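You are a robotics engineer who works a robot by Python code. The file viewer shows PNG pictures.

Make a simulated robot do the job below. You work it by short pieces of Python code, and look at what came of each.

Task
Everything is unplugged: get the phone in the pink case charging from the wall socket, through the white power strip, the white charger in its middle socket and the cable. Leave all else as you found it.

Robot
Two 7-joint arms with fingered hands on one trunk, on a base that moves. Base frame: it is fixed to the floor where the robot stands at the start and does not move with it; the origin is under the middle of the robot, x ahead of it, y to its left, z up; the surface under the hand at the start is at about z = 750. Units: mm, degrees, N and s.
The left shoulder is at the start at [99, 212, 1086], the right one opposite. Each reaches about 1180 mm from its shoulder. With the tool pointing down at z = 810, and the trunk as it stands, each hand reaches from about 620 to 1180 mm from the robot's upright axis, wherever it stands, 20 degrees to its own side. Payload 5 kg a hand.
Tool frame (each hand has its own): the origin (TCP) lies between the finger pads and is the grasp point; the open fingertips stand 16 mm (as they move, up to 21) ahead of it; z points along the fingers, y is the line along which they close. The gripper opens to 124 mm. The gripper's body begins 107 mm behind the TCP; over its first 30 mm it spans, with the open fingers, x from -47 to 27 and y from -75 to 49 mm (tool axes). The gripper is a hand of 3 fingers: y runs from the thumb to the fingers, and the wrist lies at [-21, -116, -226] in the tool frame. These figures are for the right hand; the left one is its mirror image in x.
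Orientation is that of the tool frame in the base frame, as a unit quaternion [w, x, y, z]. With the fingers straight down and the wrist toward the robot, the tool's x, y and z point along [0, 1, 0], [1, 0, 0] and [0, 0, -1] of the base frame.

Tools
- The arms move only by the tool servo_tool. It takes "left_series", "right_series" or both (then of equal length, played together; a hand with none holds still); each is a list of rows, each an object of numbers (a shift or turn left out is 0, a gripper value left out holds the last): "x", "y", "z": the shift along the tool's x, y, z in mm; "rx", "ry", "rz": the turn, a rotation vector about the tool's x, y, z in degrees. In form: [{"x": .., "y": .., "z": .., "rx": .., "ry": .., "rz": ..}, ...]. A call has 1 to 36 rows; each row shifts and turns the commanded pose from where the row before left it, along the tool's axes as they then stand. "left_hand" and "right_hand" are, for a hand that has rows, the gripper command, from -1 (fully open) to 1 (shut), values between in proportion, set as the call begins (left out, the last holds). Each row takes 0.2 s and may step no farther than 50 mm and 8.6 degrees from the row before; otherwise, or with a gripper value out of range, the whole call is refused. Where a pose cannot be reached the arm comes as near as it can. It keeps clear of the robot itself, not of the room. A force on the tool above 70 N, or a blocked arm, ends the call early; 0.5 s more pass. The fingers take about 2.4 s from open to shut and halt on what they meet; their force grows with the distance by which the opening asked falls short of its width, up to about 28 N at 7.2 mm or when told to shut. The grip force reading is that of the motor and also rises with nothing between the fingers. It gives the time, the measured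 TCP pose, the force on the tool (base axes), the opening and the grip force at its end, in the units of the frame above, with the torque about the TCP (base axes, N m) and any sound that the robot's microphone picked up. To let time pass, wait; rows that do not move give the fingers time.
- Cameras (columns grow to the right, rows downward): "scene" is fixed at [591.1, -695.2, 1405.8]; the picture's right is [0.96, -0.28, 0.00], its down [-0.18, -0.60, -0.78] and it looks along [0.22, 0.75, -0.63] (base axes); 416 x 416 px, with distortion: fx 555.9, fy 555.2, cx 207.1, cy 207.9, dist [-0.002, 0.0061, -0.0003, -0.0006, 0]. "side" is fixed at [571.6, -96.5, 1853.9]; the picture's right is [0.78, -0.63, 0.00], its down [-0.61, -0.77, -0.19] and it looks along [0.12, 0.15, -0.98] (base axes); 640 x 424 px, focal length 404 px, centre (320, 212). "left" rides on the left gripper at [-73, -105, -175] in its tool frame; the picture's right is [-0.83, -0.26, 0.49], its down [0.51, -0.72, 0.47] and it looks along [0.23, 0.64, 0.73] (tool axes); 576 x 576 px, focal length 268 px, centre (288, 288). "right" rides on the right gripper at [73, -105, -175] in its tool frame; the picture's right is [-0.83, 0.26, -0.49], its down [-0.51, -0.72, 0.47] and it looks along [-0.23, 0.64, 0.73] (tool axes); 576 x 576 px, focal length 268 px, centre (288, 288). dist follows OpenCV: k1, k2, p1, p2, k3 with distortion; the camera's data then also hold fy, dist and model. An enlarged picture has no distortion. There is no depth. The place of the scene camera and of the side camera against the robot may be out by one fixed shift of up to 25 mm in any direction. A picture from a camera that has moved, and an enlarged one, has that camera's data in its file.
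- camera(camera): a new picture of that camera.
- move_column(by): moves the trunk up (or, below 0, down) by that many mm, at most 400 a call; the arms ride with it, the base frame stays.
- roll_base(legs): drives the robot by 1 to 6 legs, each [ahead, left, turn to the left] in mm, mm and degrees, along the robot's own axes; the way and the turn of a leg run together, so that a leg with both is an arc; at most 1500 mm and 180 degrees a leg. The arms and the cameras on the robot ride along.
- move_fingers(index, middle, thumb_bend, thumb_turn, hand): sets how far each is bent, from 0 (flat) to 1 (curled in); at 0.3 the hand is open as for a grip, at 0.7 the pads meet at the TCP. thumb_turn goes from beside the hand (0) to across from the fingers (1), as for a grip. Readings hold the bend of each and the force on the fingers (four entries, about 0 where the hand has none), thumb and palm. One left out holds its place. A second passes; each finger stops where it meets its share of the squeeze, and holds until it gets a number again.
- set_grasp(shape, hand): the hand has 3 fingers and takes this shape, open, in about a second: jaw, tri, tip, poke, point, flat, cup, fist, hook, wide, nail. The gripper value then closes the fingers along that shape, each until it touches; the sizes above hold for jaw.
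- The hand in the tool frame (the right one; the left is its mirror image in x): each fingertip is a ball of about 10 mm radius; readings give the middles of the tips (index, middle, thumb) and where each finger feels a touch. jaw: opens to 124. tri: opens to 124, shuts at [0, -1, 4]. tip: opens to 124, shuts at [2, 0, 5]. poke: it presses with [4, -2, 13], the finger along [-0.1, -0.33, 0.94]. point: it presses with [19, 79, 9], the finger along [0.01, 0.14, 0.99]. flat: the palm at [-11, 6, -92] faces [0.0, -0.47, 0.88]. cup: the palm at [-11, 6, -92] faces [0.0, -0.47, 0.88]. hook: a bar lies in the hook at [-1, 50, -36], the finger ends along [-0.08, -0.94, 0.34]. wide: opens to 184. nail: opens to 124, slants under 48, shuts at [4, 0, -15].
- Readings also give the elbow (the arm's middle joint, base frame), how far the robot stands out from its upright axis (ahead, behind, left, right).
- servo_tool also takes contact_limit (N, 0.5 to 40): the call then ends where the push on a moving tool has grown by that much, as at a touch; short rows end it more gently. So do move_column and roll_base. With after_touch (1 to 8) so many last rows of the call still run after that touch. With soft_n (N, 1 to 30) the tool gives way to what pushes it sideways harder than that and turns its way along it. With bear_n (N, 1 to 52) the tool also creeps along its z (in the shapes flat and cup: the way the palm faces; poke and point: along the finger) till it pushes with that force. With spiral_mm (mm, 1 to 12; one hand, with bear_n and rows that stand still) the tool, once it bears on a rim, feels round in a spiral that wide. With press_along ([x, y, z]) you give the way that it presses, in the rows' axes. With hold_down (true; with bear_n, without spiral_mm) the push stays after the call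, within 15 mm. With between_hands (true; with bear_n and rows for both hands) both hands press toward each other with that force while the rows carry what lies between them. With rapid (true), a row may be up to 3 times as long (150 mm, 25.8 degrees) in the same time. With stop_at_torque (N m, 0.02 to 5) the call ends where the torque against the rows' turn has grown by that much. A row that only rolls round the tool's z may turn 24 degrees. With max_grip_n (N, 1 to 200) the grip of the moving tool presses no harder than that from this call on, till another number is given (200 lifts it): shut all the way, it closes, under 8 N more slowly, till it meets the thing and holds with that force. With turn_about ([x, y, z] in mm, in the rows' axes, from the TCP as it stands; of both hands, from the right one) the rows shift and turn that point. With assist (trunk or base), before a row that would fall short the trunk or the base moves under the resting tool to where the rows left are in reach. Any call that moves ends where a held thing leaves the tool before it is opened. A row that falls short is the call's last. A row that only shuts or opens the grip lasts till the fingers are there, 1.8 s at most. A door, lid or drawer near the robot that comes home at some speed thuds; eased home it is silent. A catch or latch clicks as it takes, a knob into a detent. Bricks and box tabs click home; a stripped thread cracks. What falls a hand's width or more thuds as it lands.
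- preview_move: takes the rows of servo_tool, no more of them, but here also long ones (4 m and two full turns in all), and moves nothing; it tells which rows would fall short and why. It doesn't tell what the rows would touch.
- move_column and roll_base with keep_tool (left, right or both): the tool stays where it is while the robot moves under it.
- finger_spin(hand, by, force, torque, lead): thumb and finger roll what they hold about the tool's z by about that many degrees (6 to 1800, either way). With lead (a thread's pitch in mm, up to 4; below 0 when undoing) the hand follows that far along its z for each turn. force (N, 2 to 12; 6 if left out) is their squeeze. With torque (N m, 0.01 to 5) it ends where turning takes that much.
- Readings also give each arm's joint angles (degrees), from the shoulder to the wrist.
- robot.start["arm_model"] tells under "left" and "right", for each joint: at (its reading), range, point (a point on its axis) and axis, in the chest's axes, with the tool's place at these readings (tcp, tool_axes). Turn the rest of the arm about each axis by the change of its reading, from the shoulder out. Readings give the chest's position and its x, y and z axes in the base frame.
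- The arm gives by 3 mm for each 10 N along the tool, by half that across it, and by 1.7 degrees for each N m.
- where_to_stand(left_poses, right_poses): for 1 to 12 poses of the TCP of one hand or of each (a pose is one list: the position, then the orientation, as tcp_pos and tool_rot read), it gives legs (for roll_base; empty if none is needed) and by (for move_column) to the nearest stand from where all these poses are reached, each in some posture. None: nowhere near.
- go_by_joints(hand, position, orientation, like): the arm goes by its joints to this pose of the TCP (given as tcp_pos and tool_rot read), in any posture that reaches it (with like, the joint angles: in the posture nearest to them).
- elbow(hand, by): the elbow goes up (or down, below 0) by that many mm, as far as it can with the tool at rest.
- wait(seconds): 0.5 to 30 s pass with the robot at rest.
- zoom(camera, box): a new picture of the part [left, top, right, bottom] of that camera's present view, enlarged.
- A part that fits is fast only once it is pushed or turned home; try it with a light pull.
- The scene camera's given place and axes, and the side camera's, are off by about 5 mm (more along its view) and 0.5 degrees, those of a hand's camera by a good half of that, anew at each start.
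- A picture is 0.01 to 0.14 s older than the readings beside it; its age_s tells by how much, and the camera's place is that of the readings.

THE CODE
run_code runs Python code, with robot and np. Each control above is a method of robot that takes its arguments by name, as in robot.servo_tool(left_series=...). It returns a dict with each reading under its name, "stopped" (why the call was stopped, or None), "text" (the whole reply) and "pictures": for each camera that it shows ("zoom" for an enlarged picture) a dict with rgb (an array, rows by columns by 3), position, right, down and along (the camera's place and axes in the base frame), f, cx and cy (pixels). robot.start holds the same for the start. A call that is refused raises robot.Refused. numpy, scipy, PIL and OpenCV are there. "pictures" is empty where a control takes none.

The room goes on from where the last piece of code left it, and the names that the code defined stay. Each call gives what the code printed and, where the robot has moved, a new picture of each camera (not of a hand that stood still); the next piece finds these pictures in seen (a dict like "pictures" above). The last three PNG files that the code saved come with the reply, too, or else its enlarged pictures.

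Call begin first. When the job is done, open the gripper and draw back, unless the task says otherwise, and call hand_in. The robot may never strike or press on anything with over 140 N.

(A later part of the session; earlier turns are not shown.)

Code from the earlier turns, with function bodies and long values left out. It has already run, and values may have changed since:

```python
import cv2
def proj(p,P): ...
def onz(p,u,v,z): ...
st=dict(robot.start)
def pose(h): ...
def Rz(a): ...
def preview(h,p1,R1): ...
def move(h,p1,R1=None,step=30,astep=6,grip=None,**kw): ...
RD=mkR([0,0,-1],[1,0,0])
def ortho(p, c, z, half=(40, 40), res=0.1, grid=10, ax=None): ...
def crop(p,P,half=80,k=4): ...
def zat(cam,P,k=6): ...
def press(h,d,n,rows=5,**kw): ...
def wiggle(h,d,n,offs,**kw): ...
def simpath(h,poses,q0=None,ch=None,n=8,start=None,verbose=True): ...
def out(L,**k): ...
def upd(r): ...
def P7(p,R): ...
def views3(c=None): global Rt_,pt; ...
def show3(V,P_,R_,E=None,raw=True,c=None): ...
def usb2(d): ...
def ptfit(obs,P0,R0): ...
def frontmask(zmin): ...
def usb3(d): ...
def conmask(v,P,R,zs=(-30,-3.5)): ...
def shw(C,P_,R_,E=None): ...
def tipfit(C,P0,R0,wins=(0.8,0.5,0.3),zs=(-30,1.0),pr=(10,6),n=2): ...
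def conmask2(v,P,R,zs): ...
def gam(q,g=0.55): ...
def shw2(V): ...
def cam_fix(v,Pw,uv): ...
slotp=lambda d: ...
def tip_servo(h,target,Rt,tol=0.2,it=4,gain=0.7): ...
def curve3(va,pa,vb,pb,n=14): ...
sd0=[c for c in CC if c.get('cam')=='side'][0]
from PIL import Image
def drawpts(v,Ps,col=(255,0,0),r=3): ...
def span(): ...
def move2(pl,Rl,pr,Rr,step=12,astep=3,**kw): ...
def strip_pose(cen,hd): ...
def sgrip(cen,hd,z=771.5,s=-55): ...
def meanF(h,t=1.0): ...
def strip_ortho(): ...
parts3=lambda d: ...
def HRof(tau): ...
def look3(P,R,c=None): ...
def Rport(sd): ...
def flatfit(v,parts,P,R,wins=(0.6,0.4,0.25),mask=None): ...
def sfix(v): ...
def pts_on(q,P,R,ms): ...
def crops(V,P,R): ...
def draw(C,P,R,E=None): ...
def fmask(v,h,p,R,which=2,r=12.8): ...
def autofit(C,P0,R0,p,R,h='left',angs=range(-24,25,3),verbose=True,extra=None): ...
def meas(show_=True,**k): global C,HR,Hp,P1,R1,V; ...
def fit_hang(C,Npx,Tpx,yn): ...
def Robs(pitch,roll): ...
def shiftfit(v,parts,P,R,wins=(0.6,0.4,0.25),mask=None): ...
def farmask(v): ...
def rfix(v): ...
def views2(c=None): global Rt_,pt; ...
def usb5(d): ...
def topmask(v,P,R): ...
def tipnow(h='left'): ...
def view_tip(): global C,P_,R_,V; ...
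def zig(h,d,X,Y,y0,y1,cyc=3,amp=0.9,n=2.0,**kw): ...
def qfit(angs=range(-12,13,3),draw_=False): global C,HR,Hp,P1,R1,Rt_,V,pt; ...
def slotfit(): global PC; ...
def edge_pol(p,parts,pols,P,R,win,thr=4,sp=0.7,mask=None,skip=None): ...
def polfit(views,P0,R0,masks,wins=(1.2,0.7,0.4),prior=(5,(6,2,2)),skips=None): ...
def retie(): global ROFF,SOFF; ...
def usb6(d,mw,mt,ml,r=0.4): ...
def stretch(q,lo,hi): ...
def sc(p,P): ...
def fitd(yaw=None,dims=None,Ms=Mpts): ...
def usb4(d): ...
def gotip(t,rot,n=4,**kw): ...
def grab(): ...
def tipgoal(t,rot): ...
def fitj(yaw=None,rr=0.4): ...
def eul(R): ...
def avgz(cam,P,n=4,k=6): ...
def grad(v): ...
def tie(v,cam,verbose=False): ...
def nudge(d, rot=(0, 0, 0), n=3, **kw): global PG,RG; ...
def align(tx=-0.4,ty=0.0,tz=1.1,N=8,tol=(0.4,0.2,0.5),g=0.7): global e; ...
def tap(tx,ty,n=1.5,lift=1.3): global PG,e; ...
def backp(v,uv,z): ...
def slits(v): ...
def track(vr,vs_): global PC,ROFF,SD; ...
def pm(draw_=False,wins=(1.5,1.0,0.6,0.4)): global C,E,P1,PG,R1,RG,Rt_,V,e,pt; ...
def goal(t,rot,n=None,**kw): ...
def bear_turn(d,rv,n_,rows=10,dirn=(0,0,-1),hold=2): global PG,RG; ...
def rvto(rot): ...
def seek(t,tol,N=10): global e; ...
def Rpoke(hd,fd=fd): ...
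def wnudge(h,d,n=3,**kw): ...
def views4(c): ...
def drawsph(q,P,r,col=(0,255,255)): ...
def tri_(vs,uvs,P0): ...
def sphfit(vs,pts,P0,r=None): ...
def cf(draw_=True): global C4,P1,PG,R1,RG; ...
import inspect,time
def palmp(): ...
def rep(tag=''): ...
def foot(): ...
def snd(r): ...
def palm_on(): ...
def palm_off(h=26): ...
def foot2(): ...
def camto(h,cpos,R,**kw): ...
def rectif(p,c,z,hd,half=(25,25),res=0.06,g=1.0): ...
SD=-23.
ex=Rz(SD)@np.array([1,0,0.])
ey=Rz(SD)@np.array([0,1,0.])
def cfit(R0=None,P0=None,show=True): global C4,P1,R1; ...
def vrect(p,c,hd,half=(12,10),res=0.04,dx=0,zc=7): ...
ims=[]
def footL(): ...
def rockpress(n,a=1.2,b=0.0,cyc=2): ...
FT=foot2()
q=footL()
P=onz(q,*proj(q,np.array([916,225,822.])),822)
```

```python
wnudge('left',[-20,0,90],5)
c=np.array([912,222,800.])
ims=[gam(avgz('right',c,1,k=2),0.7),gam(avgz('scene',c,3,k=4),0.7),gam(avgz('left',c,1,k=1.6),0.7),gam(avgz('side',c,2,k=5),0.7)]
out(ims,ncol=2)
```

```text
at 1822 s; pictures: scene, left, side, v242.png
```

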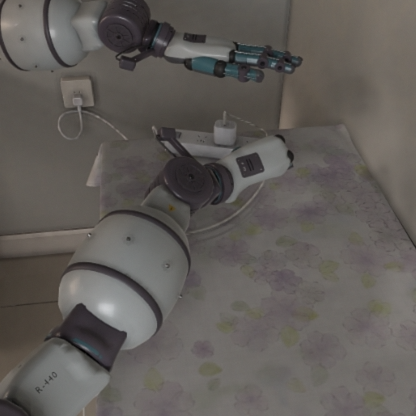

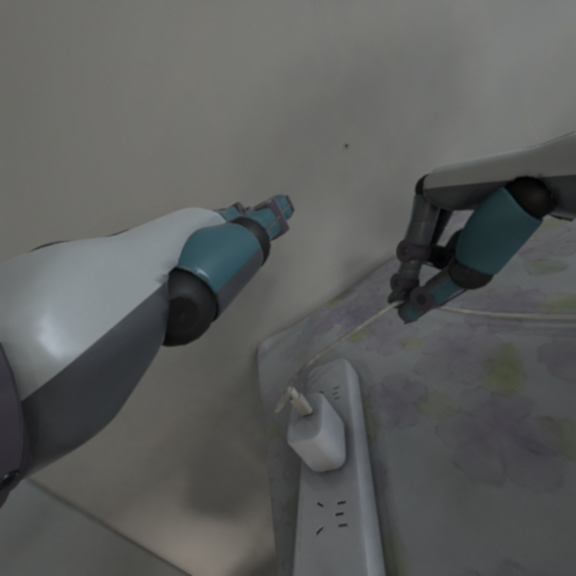

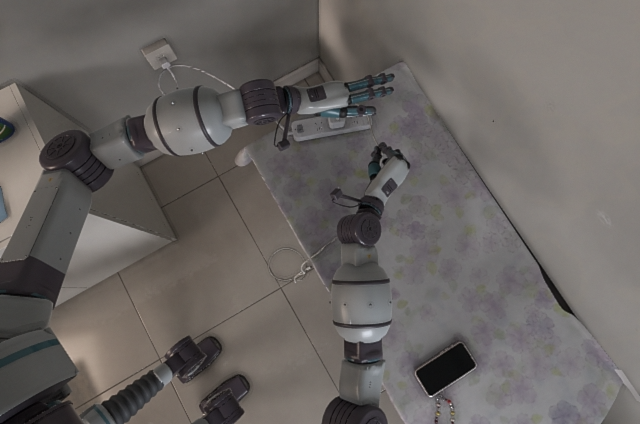

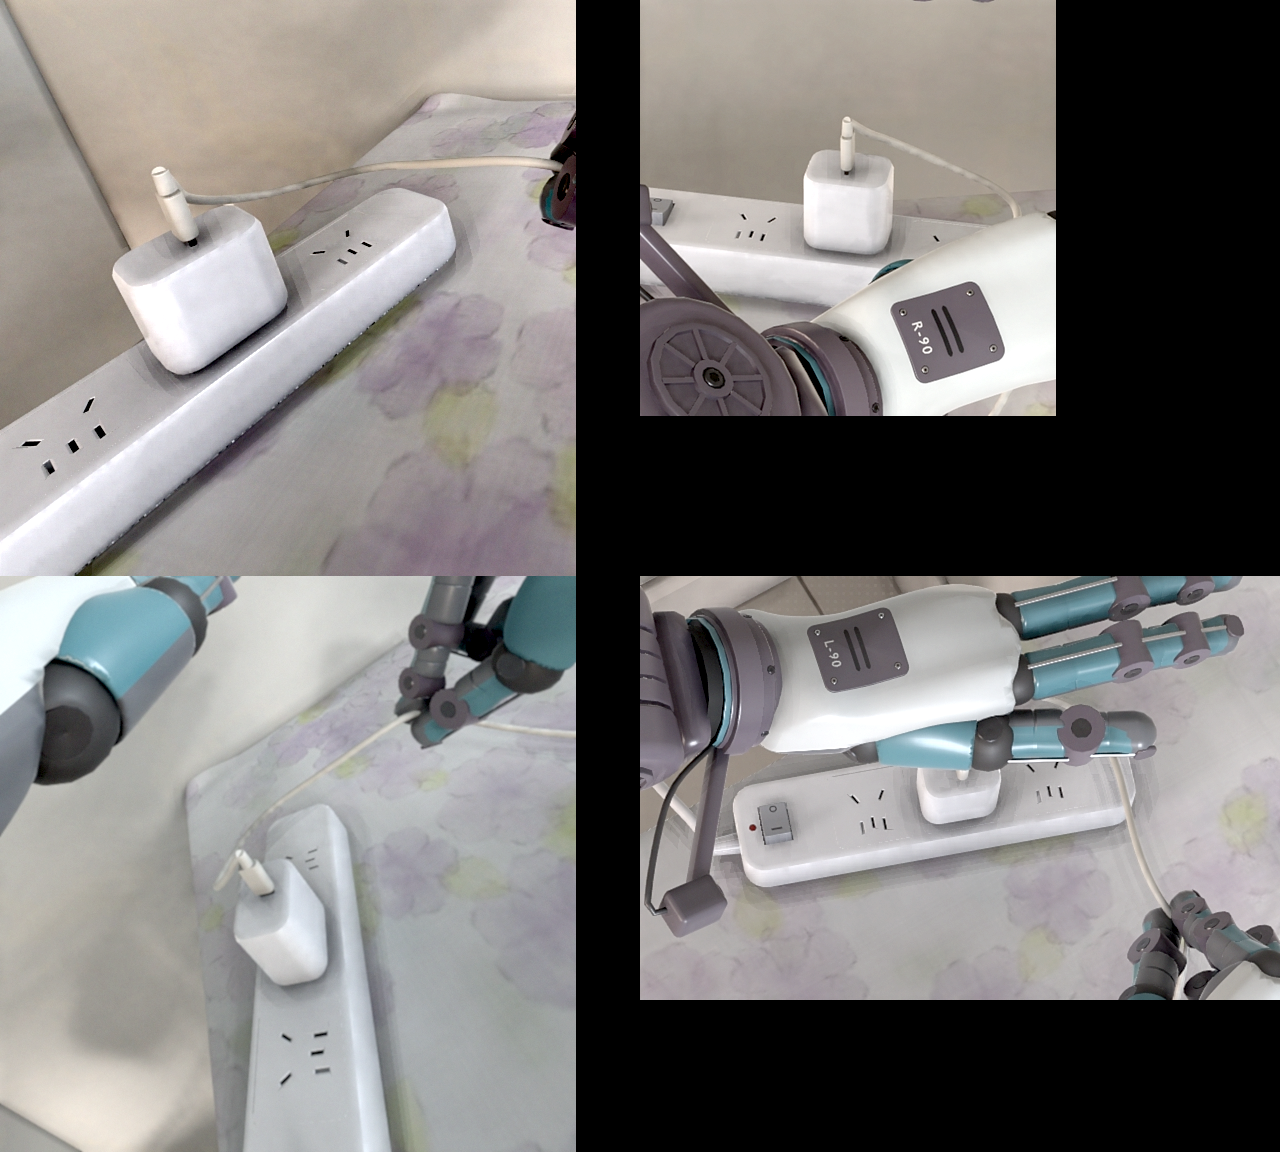

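```python
wnudge('left',[0,0,40],3)
r=upd(robot.set_grasp(shape='poke',hand='left'))
Rp=Rpoke(-5)
move('left',np.array([800,380,900.]),Rp,step=25,astep=5)
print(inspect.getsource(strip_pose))
so=strip_ortho()
def strip_ortho2(): return ortho(zat('side',np.array([900,210,780.]),k=4),(905,210),780,half=(150,130),res=0.35,grid=20)
so=strip_ortho2()
print(type(sd0))
s0_=ortho(sd0,(905,210),780,half=(150,130),res=0.35,grid=20) if isinstance(sd0,dict) else sd0
Image.fromarray(np.hstack([so,s0_]) if so.shape==s0_.shape else so).save('r1.png')
```

```text
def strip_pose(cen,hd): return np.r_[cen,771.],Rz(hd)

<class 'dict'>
at 1826 s; pictures: scene, left, side, r1.png
```

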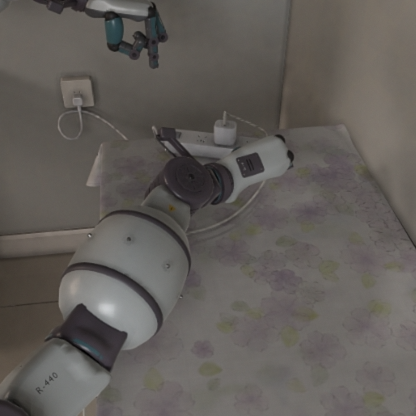

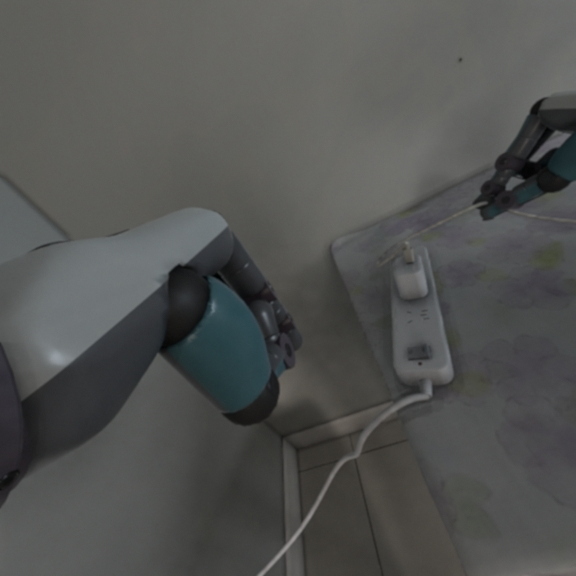

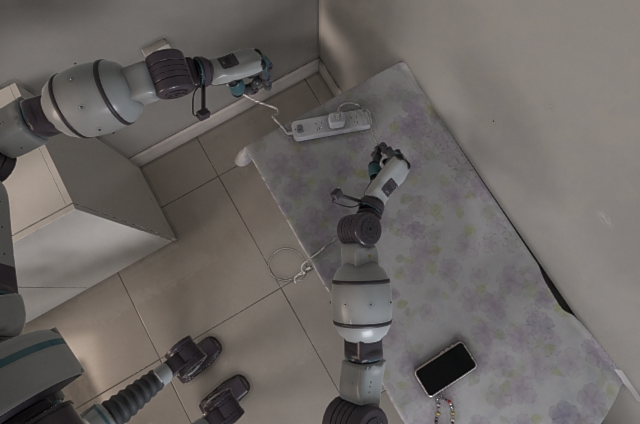

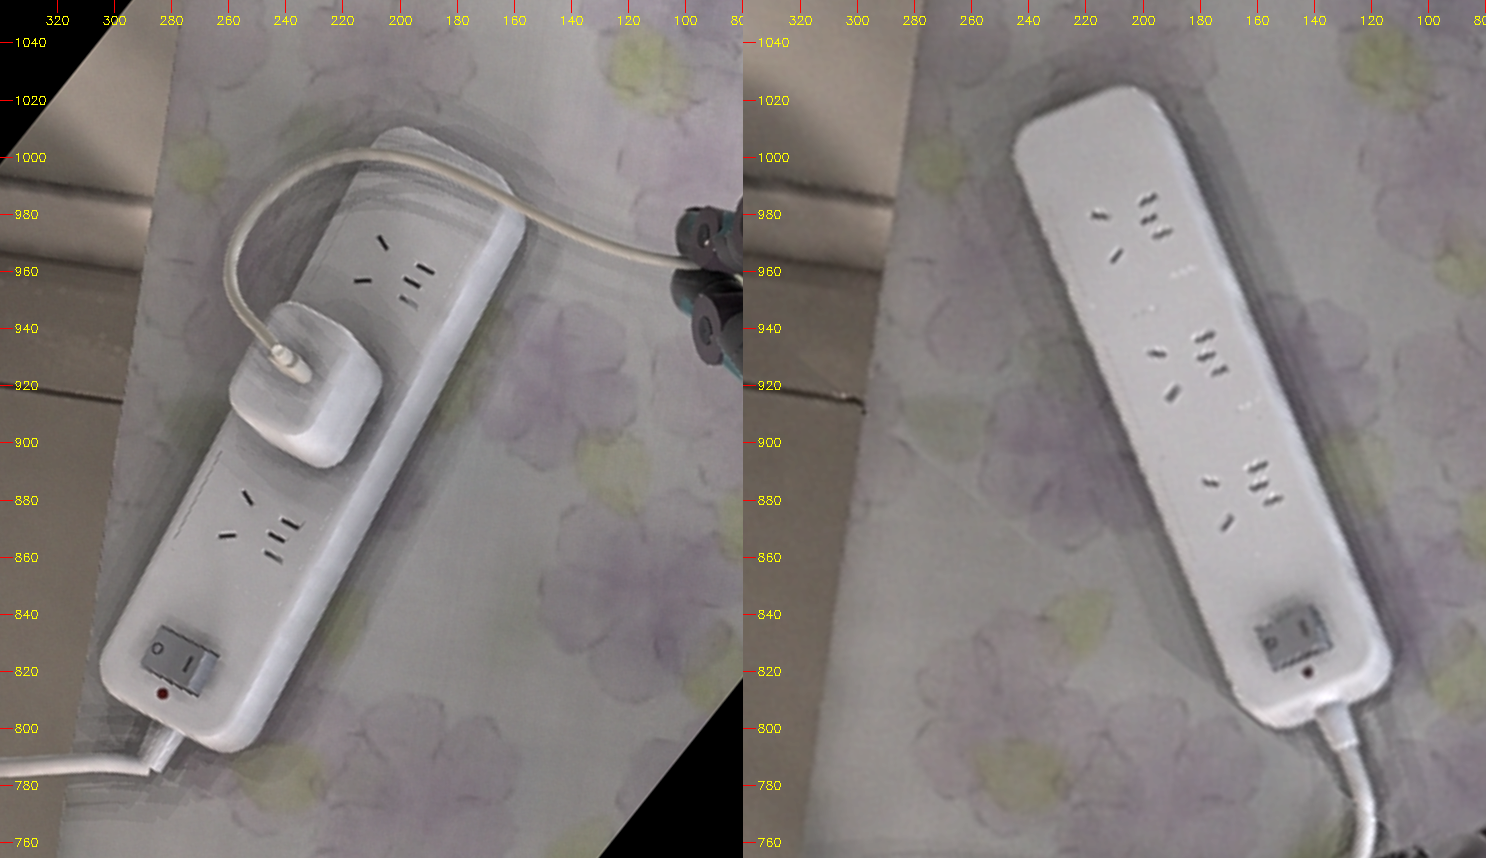

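```python
def fingerto(P,R,**kw):  # ball centre of poke finger to P
    return move('left',np.array(P,float)-R@np.array([-5.1,-2,3.2]),R,**kw)
cen=np.array([902,236.]);hd=-29.
a=Rz(hd)@[1,0,0];n_=Rz(hd)@[0,1,0]
Pst=np.r_[cen,769]-85*a+(25+10+10)*n_;print(Pst)
fingerto(Pst+[0,0,90],Rp,step=25)
fingerto(Pst+[0,0,30],Rp,step=12,contact_limit=3)
fingerto(Pst,Rp,step=6,contact_limit=2)
Image.fromarray(strip_ortho2()).save('r1.png')
```

```text
[849.47 316.57 769.  ]
at 1832 s; pictures: scene, left, side, r1.png
```

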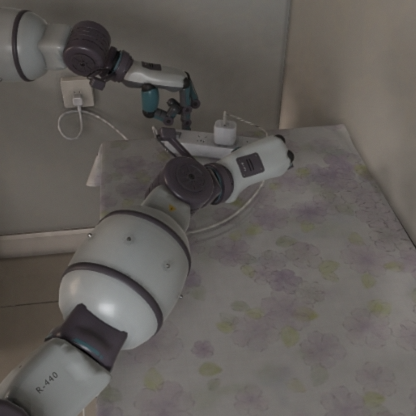

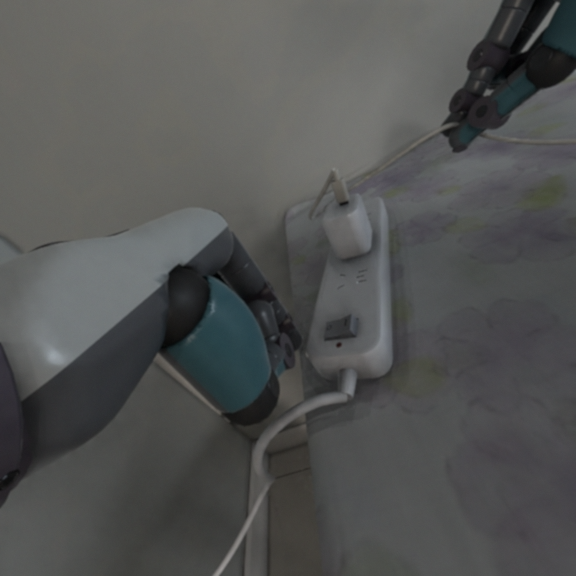

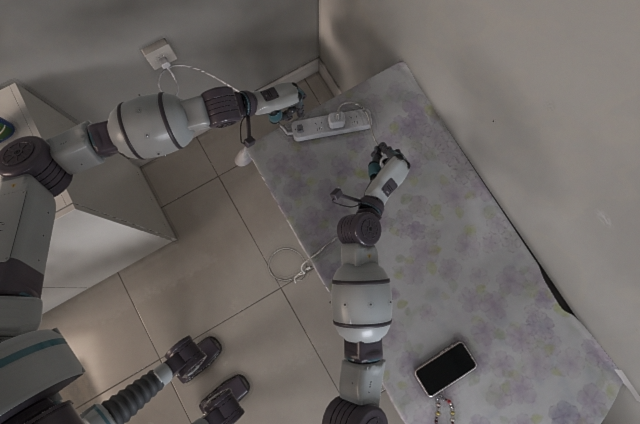

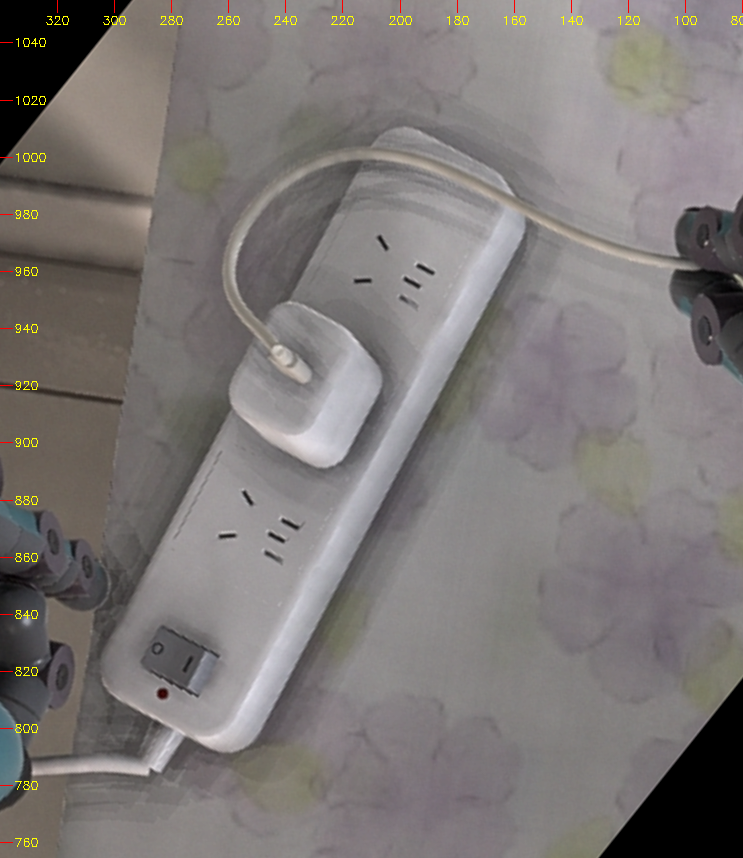

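```python
F0=meanF('left',0.8)
for P in [(843,304,769),(835,288,769),(829,272,769),(825,258,769)]:
    fingerto(P,Rp,step=4,contact_limit=6);print(meanF('left',0.5)-F0)
Image.fromarray(strip_ortho2()).save('r1.png')
```

```text
[0.37 0.21 0.11]
[-0.07  0.63  0.14]
[-0.29  1.51  0.07]
[-0.32  0.68  0.03]
at 1841 s; pictures: scene, left, side, r1.png
```

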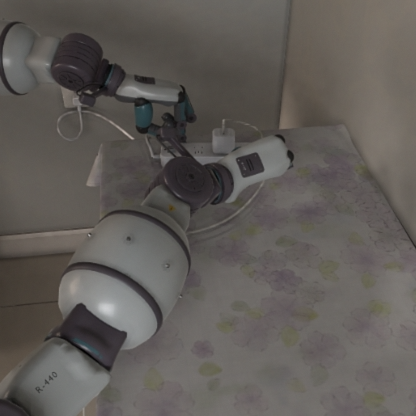

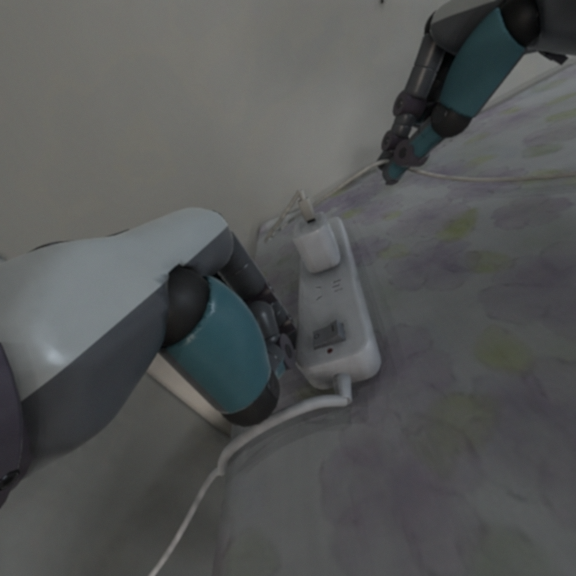

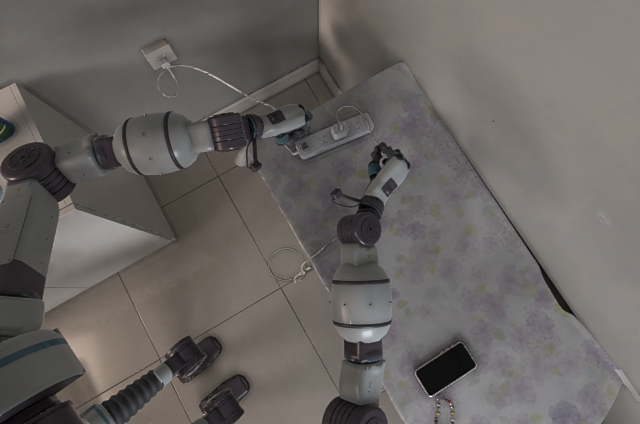

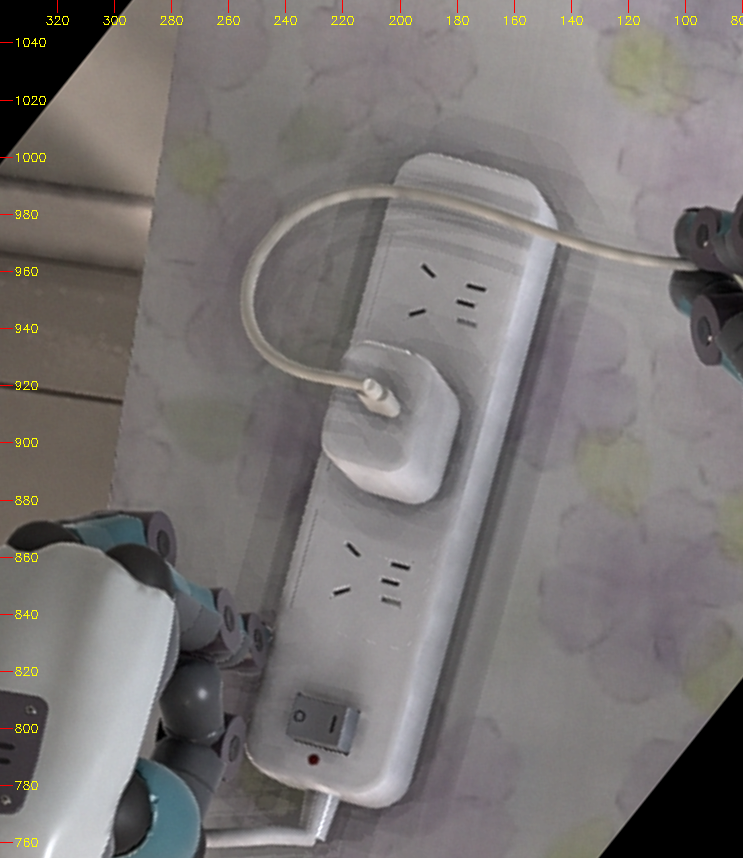

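```python
wnudge('left',[3,15,0],3);wnudge('left',[0,10,110],5)
r=upd(robot.set_grasp(shape='jaw',hand='left'))
cen=np.array([887,202.]);hd=-15.
pg,Rg=sgrip(cen,hd,z=773.5);print(pg)
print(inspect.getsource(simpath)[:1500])
pre=pg+[0,0,110]
print(preview('left',pre,Rg))
```

```text
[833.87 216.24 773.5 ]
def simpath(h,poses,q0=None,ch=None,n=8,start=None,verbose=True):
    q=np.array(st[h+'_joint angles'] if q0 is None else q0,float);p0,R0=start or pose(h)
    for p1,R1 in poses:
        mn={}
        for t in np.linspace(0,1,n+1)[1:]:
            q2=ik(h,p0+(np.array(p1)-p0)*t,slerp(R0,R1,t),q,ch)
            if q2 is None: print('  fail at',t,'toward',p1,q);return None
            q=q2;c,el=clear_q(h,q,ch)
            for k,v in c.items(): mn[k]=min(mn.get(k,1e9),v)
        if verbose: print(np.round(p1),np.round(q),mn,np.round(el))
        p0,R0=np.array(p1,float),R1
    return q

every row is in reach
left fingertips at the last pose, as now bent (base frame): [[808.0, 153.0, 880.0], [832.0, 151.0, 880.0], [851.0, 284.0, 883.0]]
at 1844 s; pictures: scene, left, side
```

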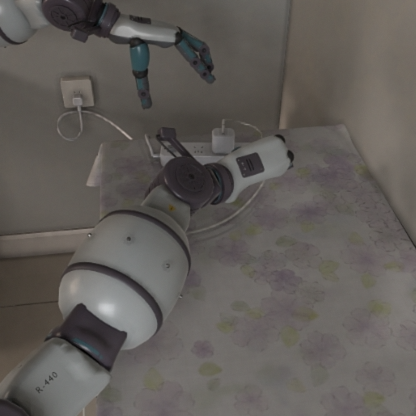

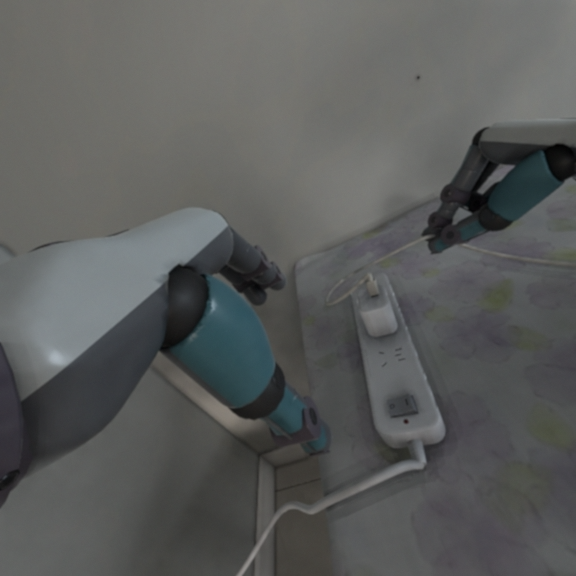

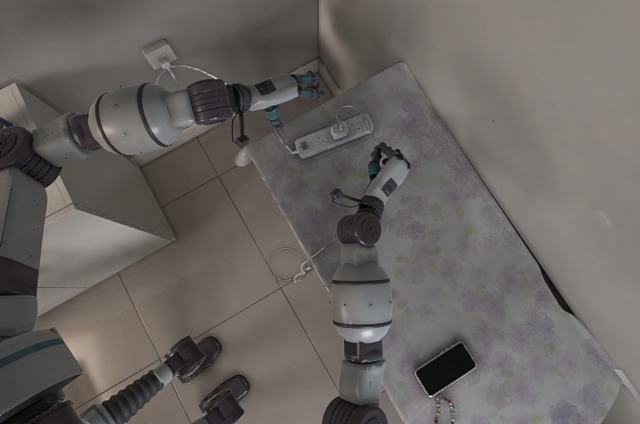

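```python
move('left',pre+[-10,25,20],Rg,step=25,astep=6,grip=-0.3)
move('left',pre,Rg,step=10,contact_limit=4)
move('left',pg,Rg,step=6,contact_limit=3)
print(pose('left')[0],st['left_width'])
Image.fromarray(strip_ortho2()).save('r1.png')
```

```text
MISS left 3.6 0.4
[834.3 216.4 772.9] 80.0
at 1855 s; pictures: scene, left, side, r1.png
```

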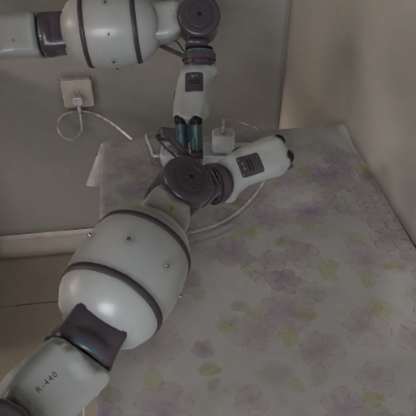

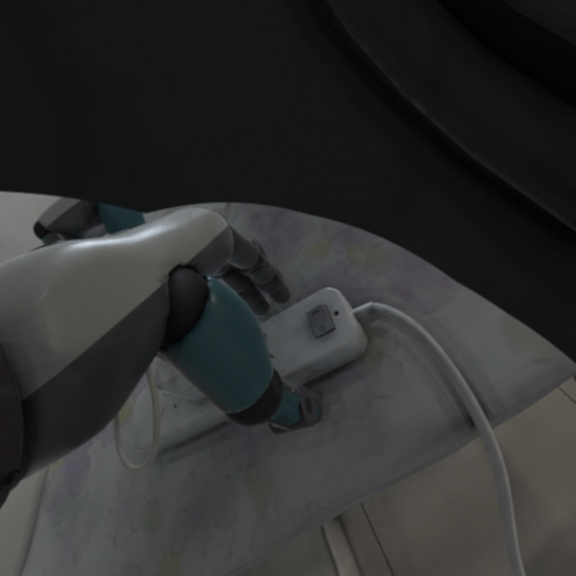

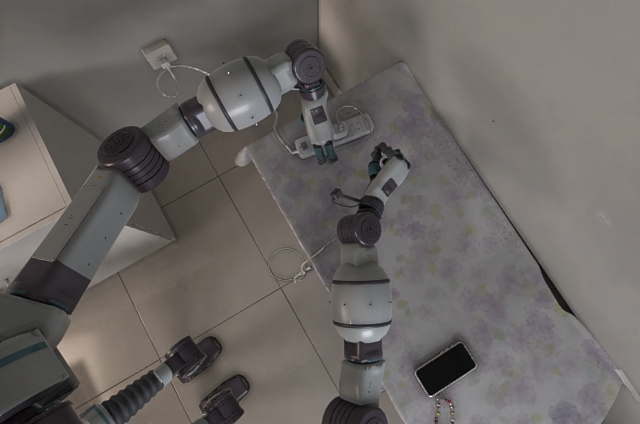

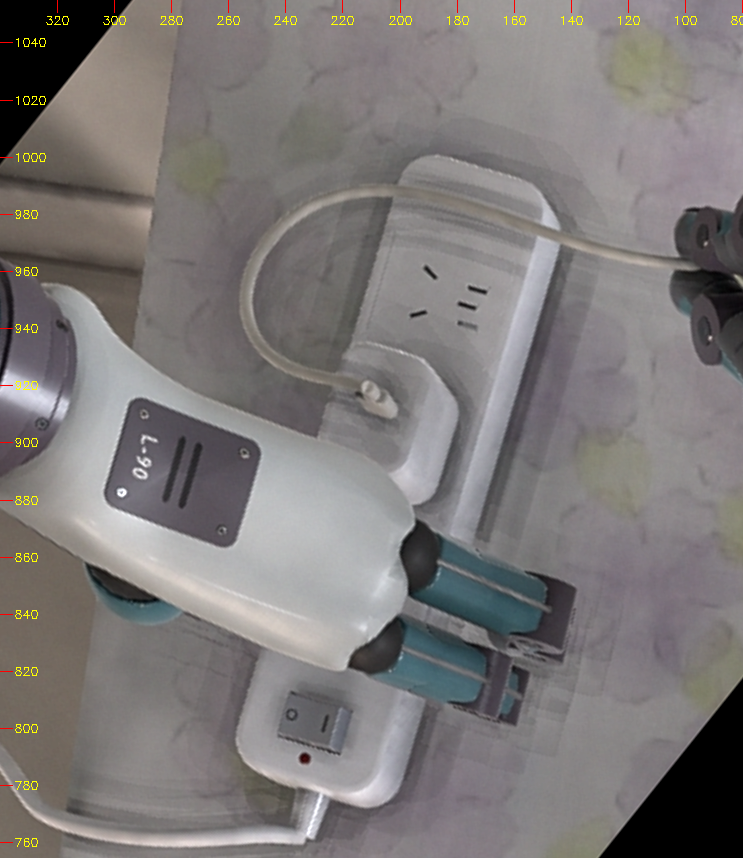

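```python
F0=meanF('left',0.8)
r=upd(robot.servo_tool(left_series=[{}]*8,left_hand=0.35,max_grip_n=8));print(st['left_width'],st['left_finger forces'])
for cen2,hd2 in [((895,200),-6),((903,197),4),((911,192),14)]:
    p2,R2=sgrip(cen2,hd2,z=773.5)
    move('left',p2,R2,step=3,astep=1.5,contact_limit=8);print((meanF('left',0.6)-F0).round(2),st['left_moment'],st['left_width'],st['left_joint angles'])
Image.fromarray(strip_ortho2()).save('r1.png')
```

```text
48.2 [4.2, 2.7, 0.1, 0.0, 7.4, 0.0]
[-0.12  0.93 -0.12] [0.0, 0.01, -0.08] 48.7 [94.6, 37.7, -51.6, 59.3, 97.4, -89.5, -82.2]
[-0.45  0.84  0.27] [0.01, 0.0, -0.08] 48.7 [94.0, 38.7, -52.4, 62.7, 96.5, -83.1, -71.8]
[ 0.25  1.2  -0.51] [0.02, 0.02, -0.08] 48.7 [92.5, 39.5, -51.3, 66.2, 94.0, -76.7, -61.3]
at 1866 s; pictures: scene, left, side, r1.png
```

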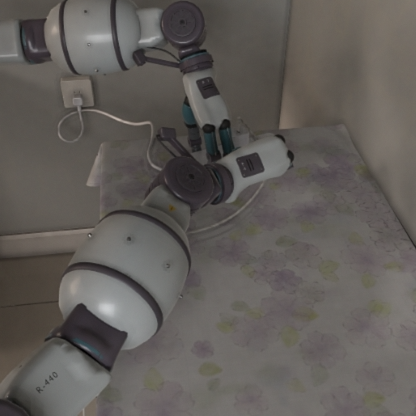

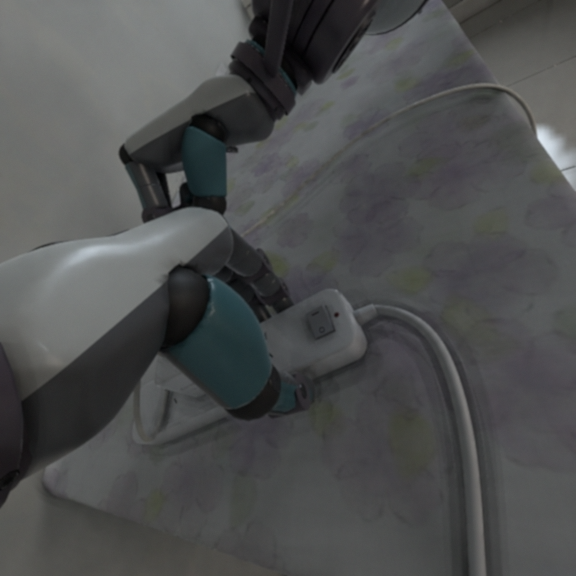

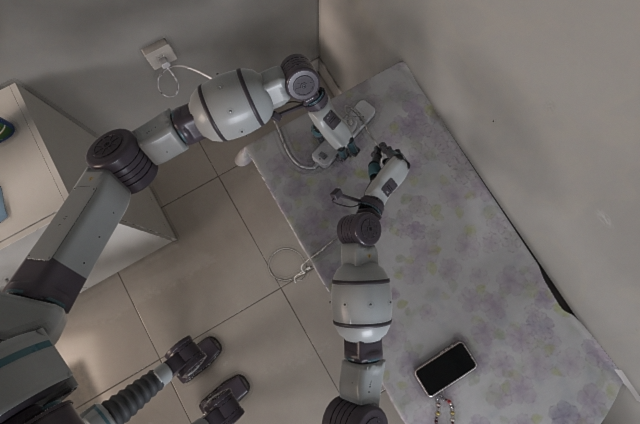

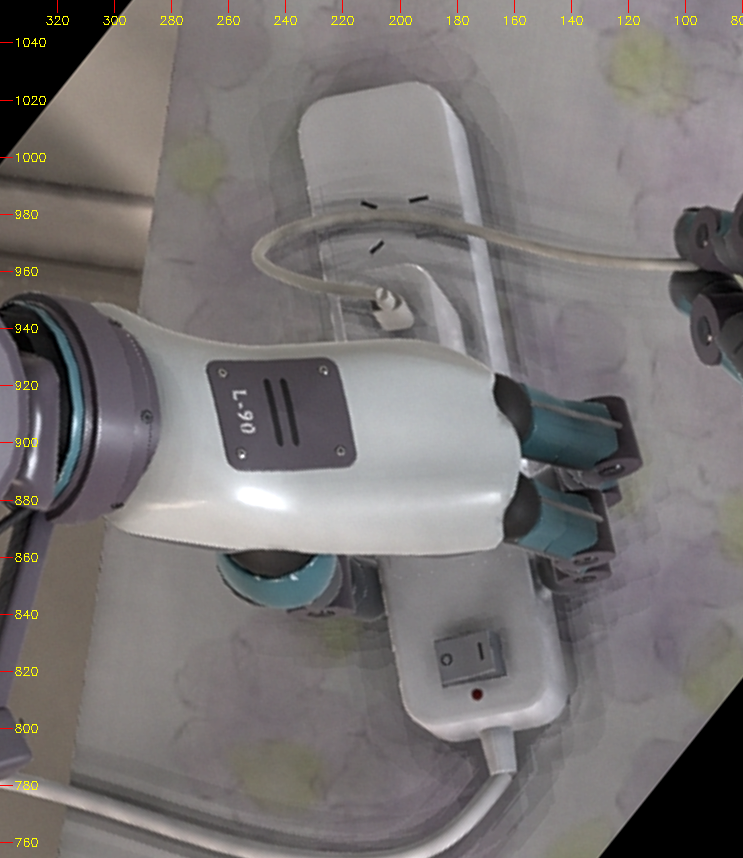

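```python
p2,R2=sgrip((914,183),25,z=773.5)
move('left',p2,R2,step=3,astep=1.5,contact_limit=8);print((meanF('left',1.5)-F0).round(2),st['left_moment'],st['left_width'],st['left_joint angles'])
r=upd(robot.servo_tool(left_series=[{}]*6,left_hand=-0.25))
move('left',p2+[0,0,110],R2,step=8,contact_limit=4)
move('left',p2+[-30,100,130],R2,step=25)
a_=strip_ortho2();upd(robot.wait(seconds=10));b_=strip_ortho2()
Image.fromarray(np.hstack([a_,b_])).save('r1.png')
```

```text
[-0.14  2.37 -1.17] [0.01, 0.01, -0.18] 48.4 [91.8, 40.5, -52.8, 71.5, 88.8, -70.2, -47.1]
at 1890 s; pictures: scene, left, side, r1.png
```

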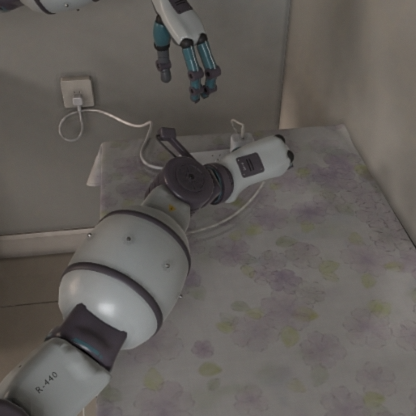

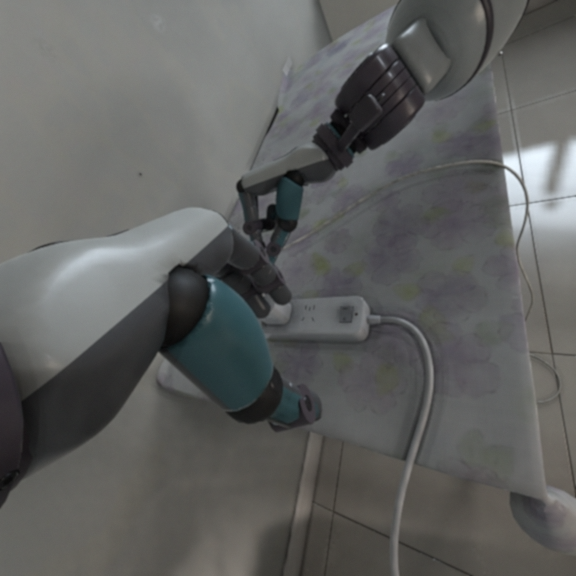

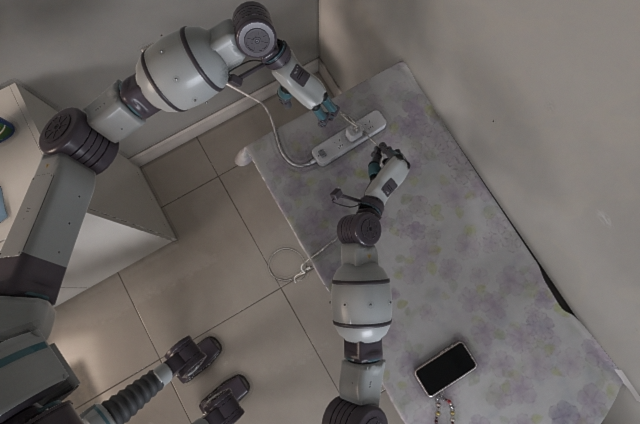

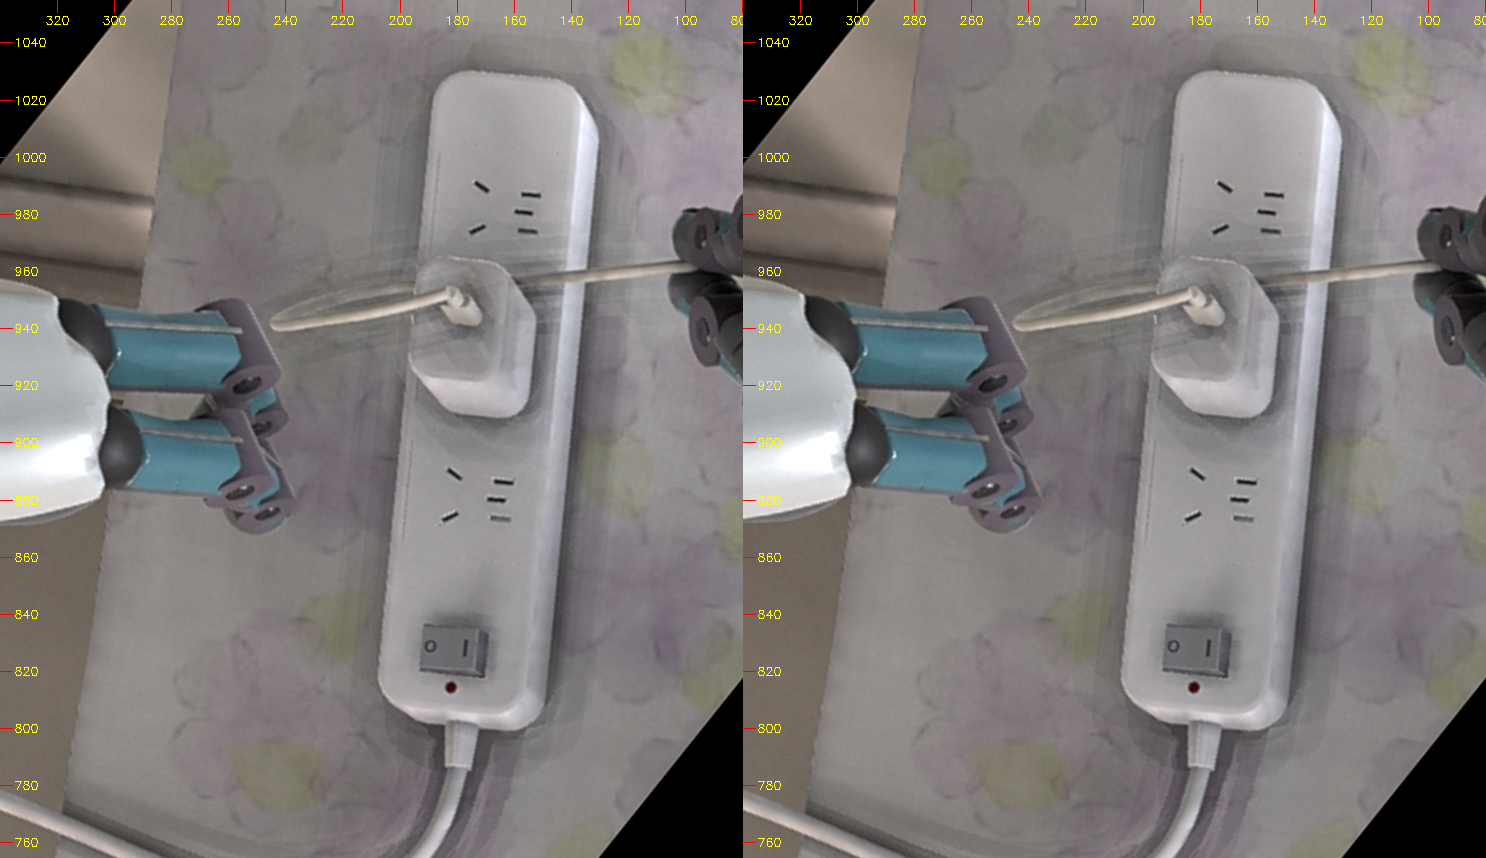

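```python
move('left',np.array([840,260,960.]),Rz(-5)@RD,step=25,astep=6)
r=upd(robot.set_grasp(shape='tri',hand='left'))
for g in [0.6,0.8,0.9,1.0]:
    r=upd(robot.servo_tool(left_series=[{}]*3,left_hand=g,max_grip_n=200))
    r=upd(robot.wait(seconds=1.0))
    print(g,st['left_width'],st['left_fingertips'],st['left_bend'],st['left_finger forces'],st['left_gripper_force'])
p,R=pose('left')
out([gam(avgz('left',p,1,k=3),0.7),gam(avgz('scene',p,2,k=5),0.7),gam(avgz('right',p,1,k=4),0.7)],ncol=3)
```

```text
0.6 24.8 [[-12.1, 22.6, 5.0], [12.1, 21.6, 5.6], [0.8, -23.1, 3.5]] [0.62, 0.62, 0.62, 1.0] [0.0, 0.0, 0.0, 0.0, 0.0, 0.0] 0.0
0.8 11.9 [[-12.0, 16.1, 4.7], [12.0, 15.6, 5.5], [0.3, -16.5, 4.2]] [0.66, 0.66, 0.66, 1.0] [0.0, 0.0, 0.1, 0.0, 0.1, 0.0] 0.1
0.9 6.7 [[-12.1, 12.5, 4.7], [11.7, 13.2, 4.4], [-0.1, -14.3, 3.2]] [0.67, 0.68, 0.68, 1.0] [0.0, 0.1, 0.0, 0.1, 0.0, 0.1] 0.1
1.0 0.0 [[-10.2, 6.1, 5.4], [11.7, 2.8, 2.9], [-0.8, -3.8, 2.5]] [0.71, 0.71, 0.72, 1.0] [0.0, 0.0, 0.0, 0.1, 0.0, 0.1] 28.4
at 1904 s; pictures: scene, left, side, v243.png
```

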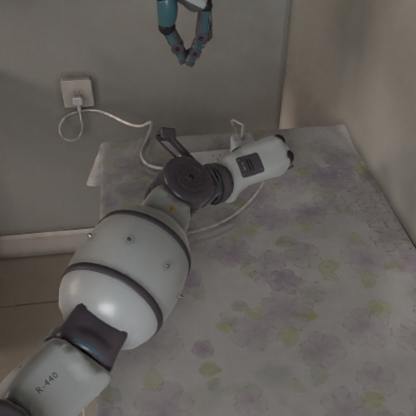

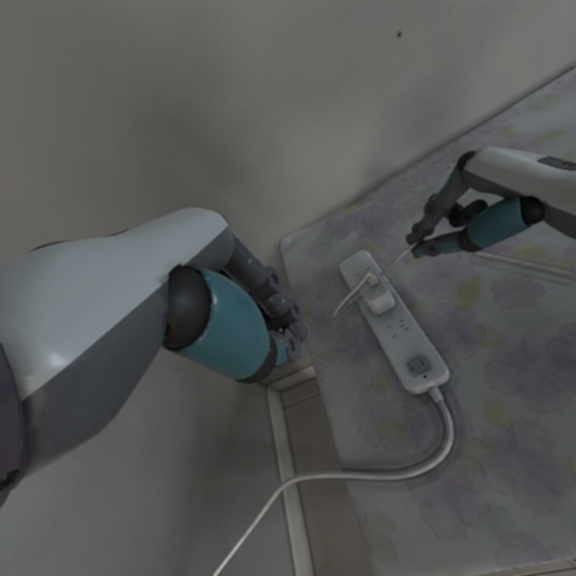

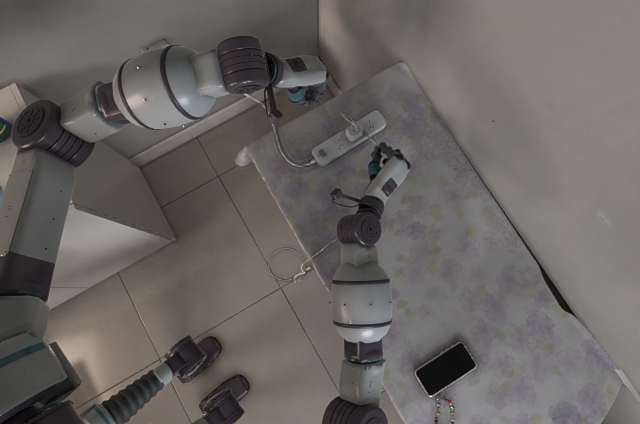

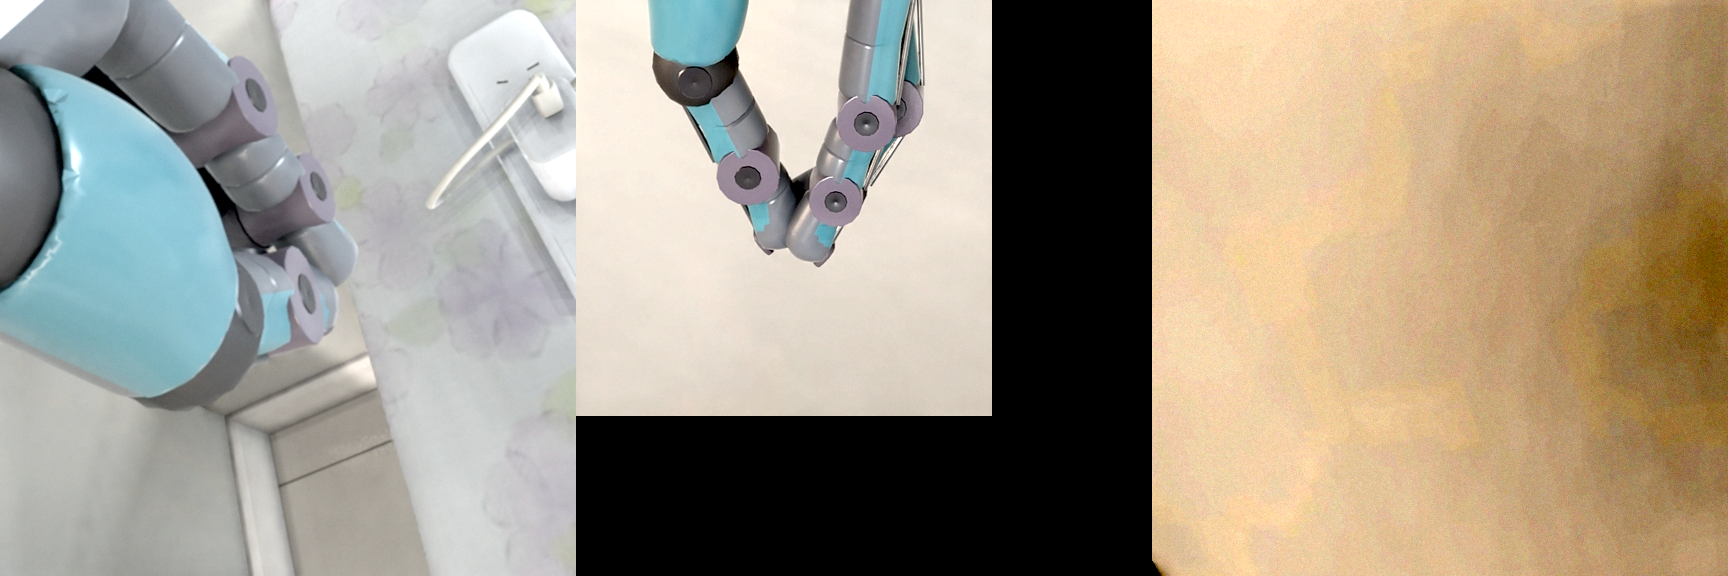

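```python
pr,Rr=pose('right')
move('right',np.array([972,18,817.]),Rr,step=6,contact_limit=4)
r=upd(robot.set_grasp(shape='tip',hand='left'))
r=upd(robot.move_fingers(hand='left',index=0.655,thumb_bend=0.66,thumb_turn=0.955,middle=0.95))
r=upd(robot.wait(seconds=1))
print(st['left_fingertips'],st['left_bend'],st['left_width'])
c=np.array([933,168,836.])
C4=views4(c);out(C4,ncol=2)
```

```text
[[-9.4, 17.8, 4.7], [12.5, -13.6, -58.6], [-6.5, -17.6, 3.9]] [0.64, 0.95, 0.66, 0.98] 21.0
at 1911 s; pictures: scene, right, left, side, v244.png
```

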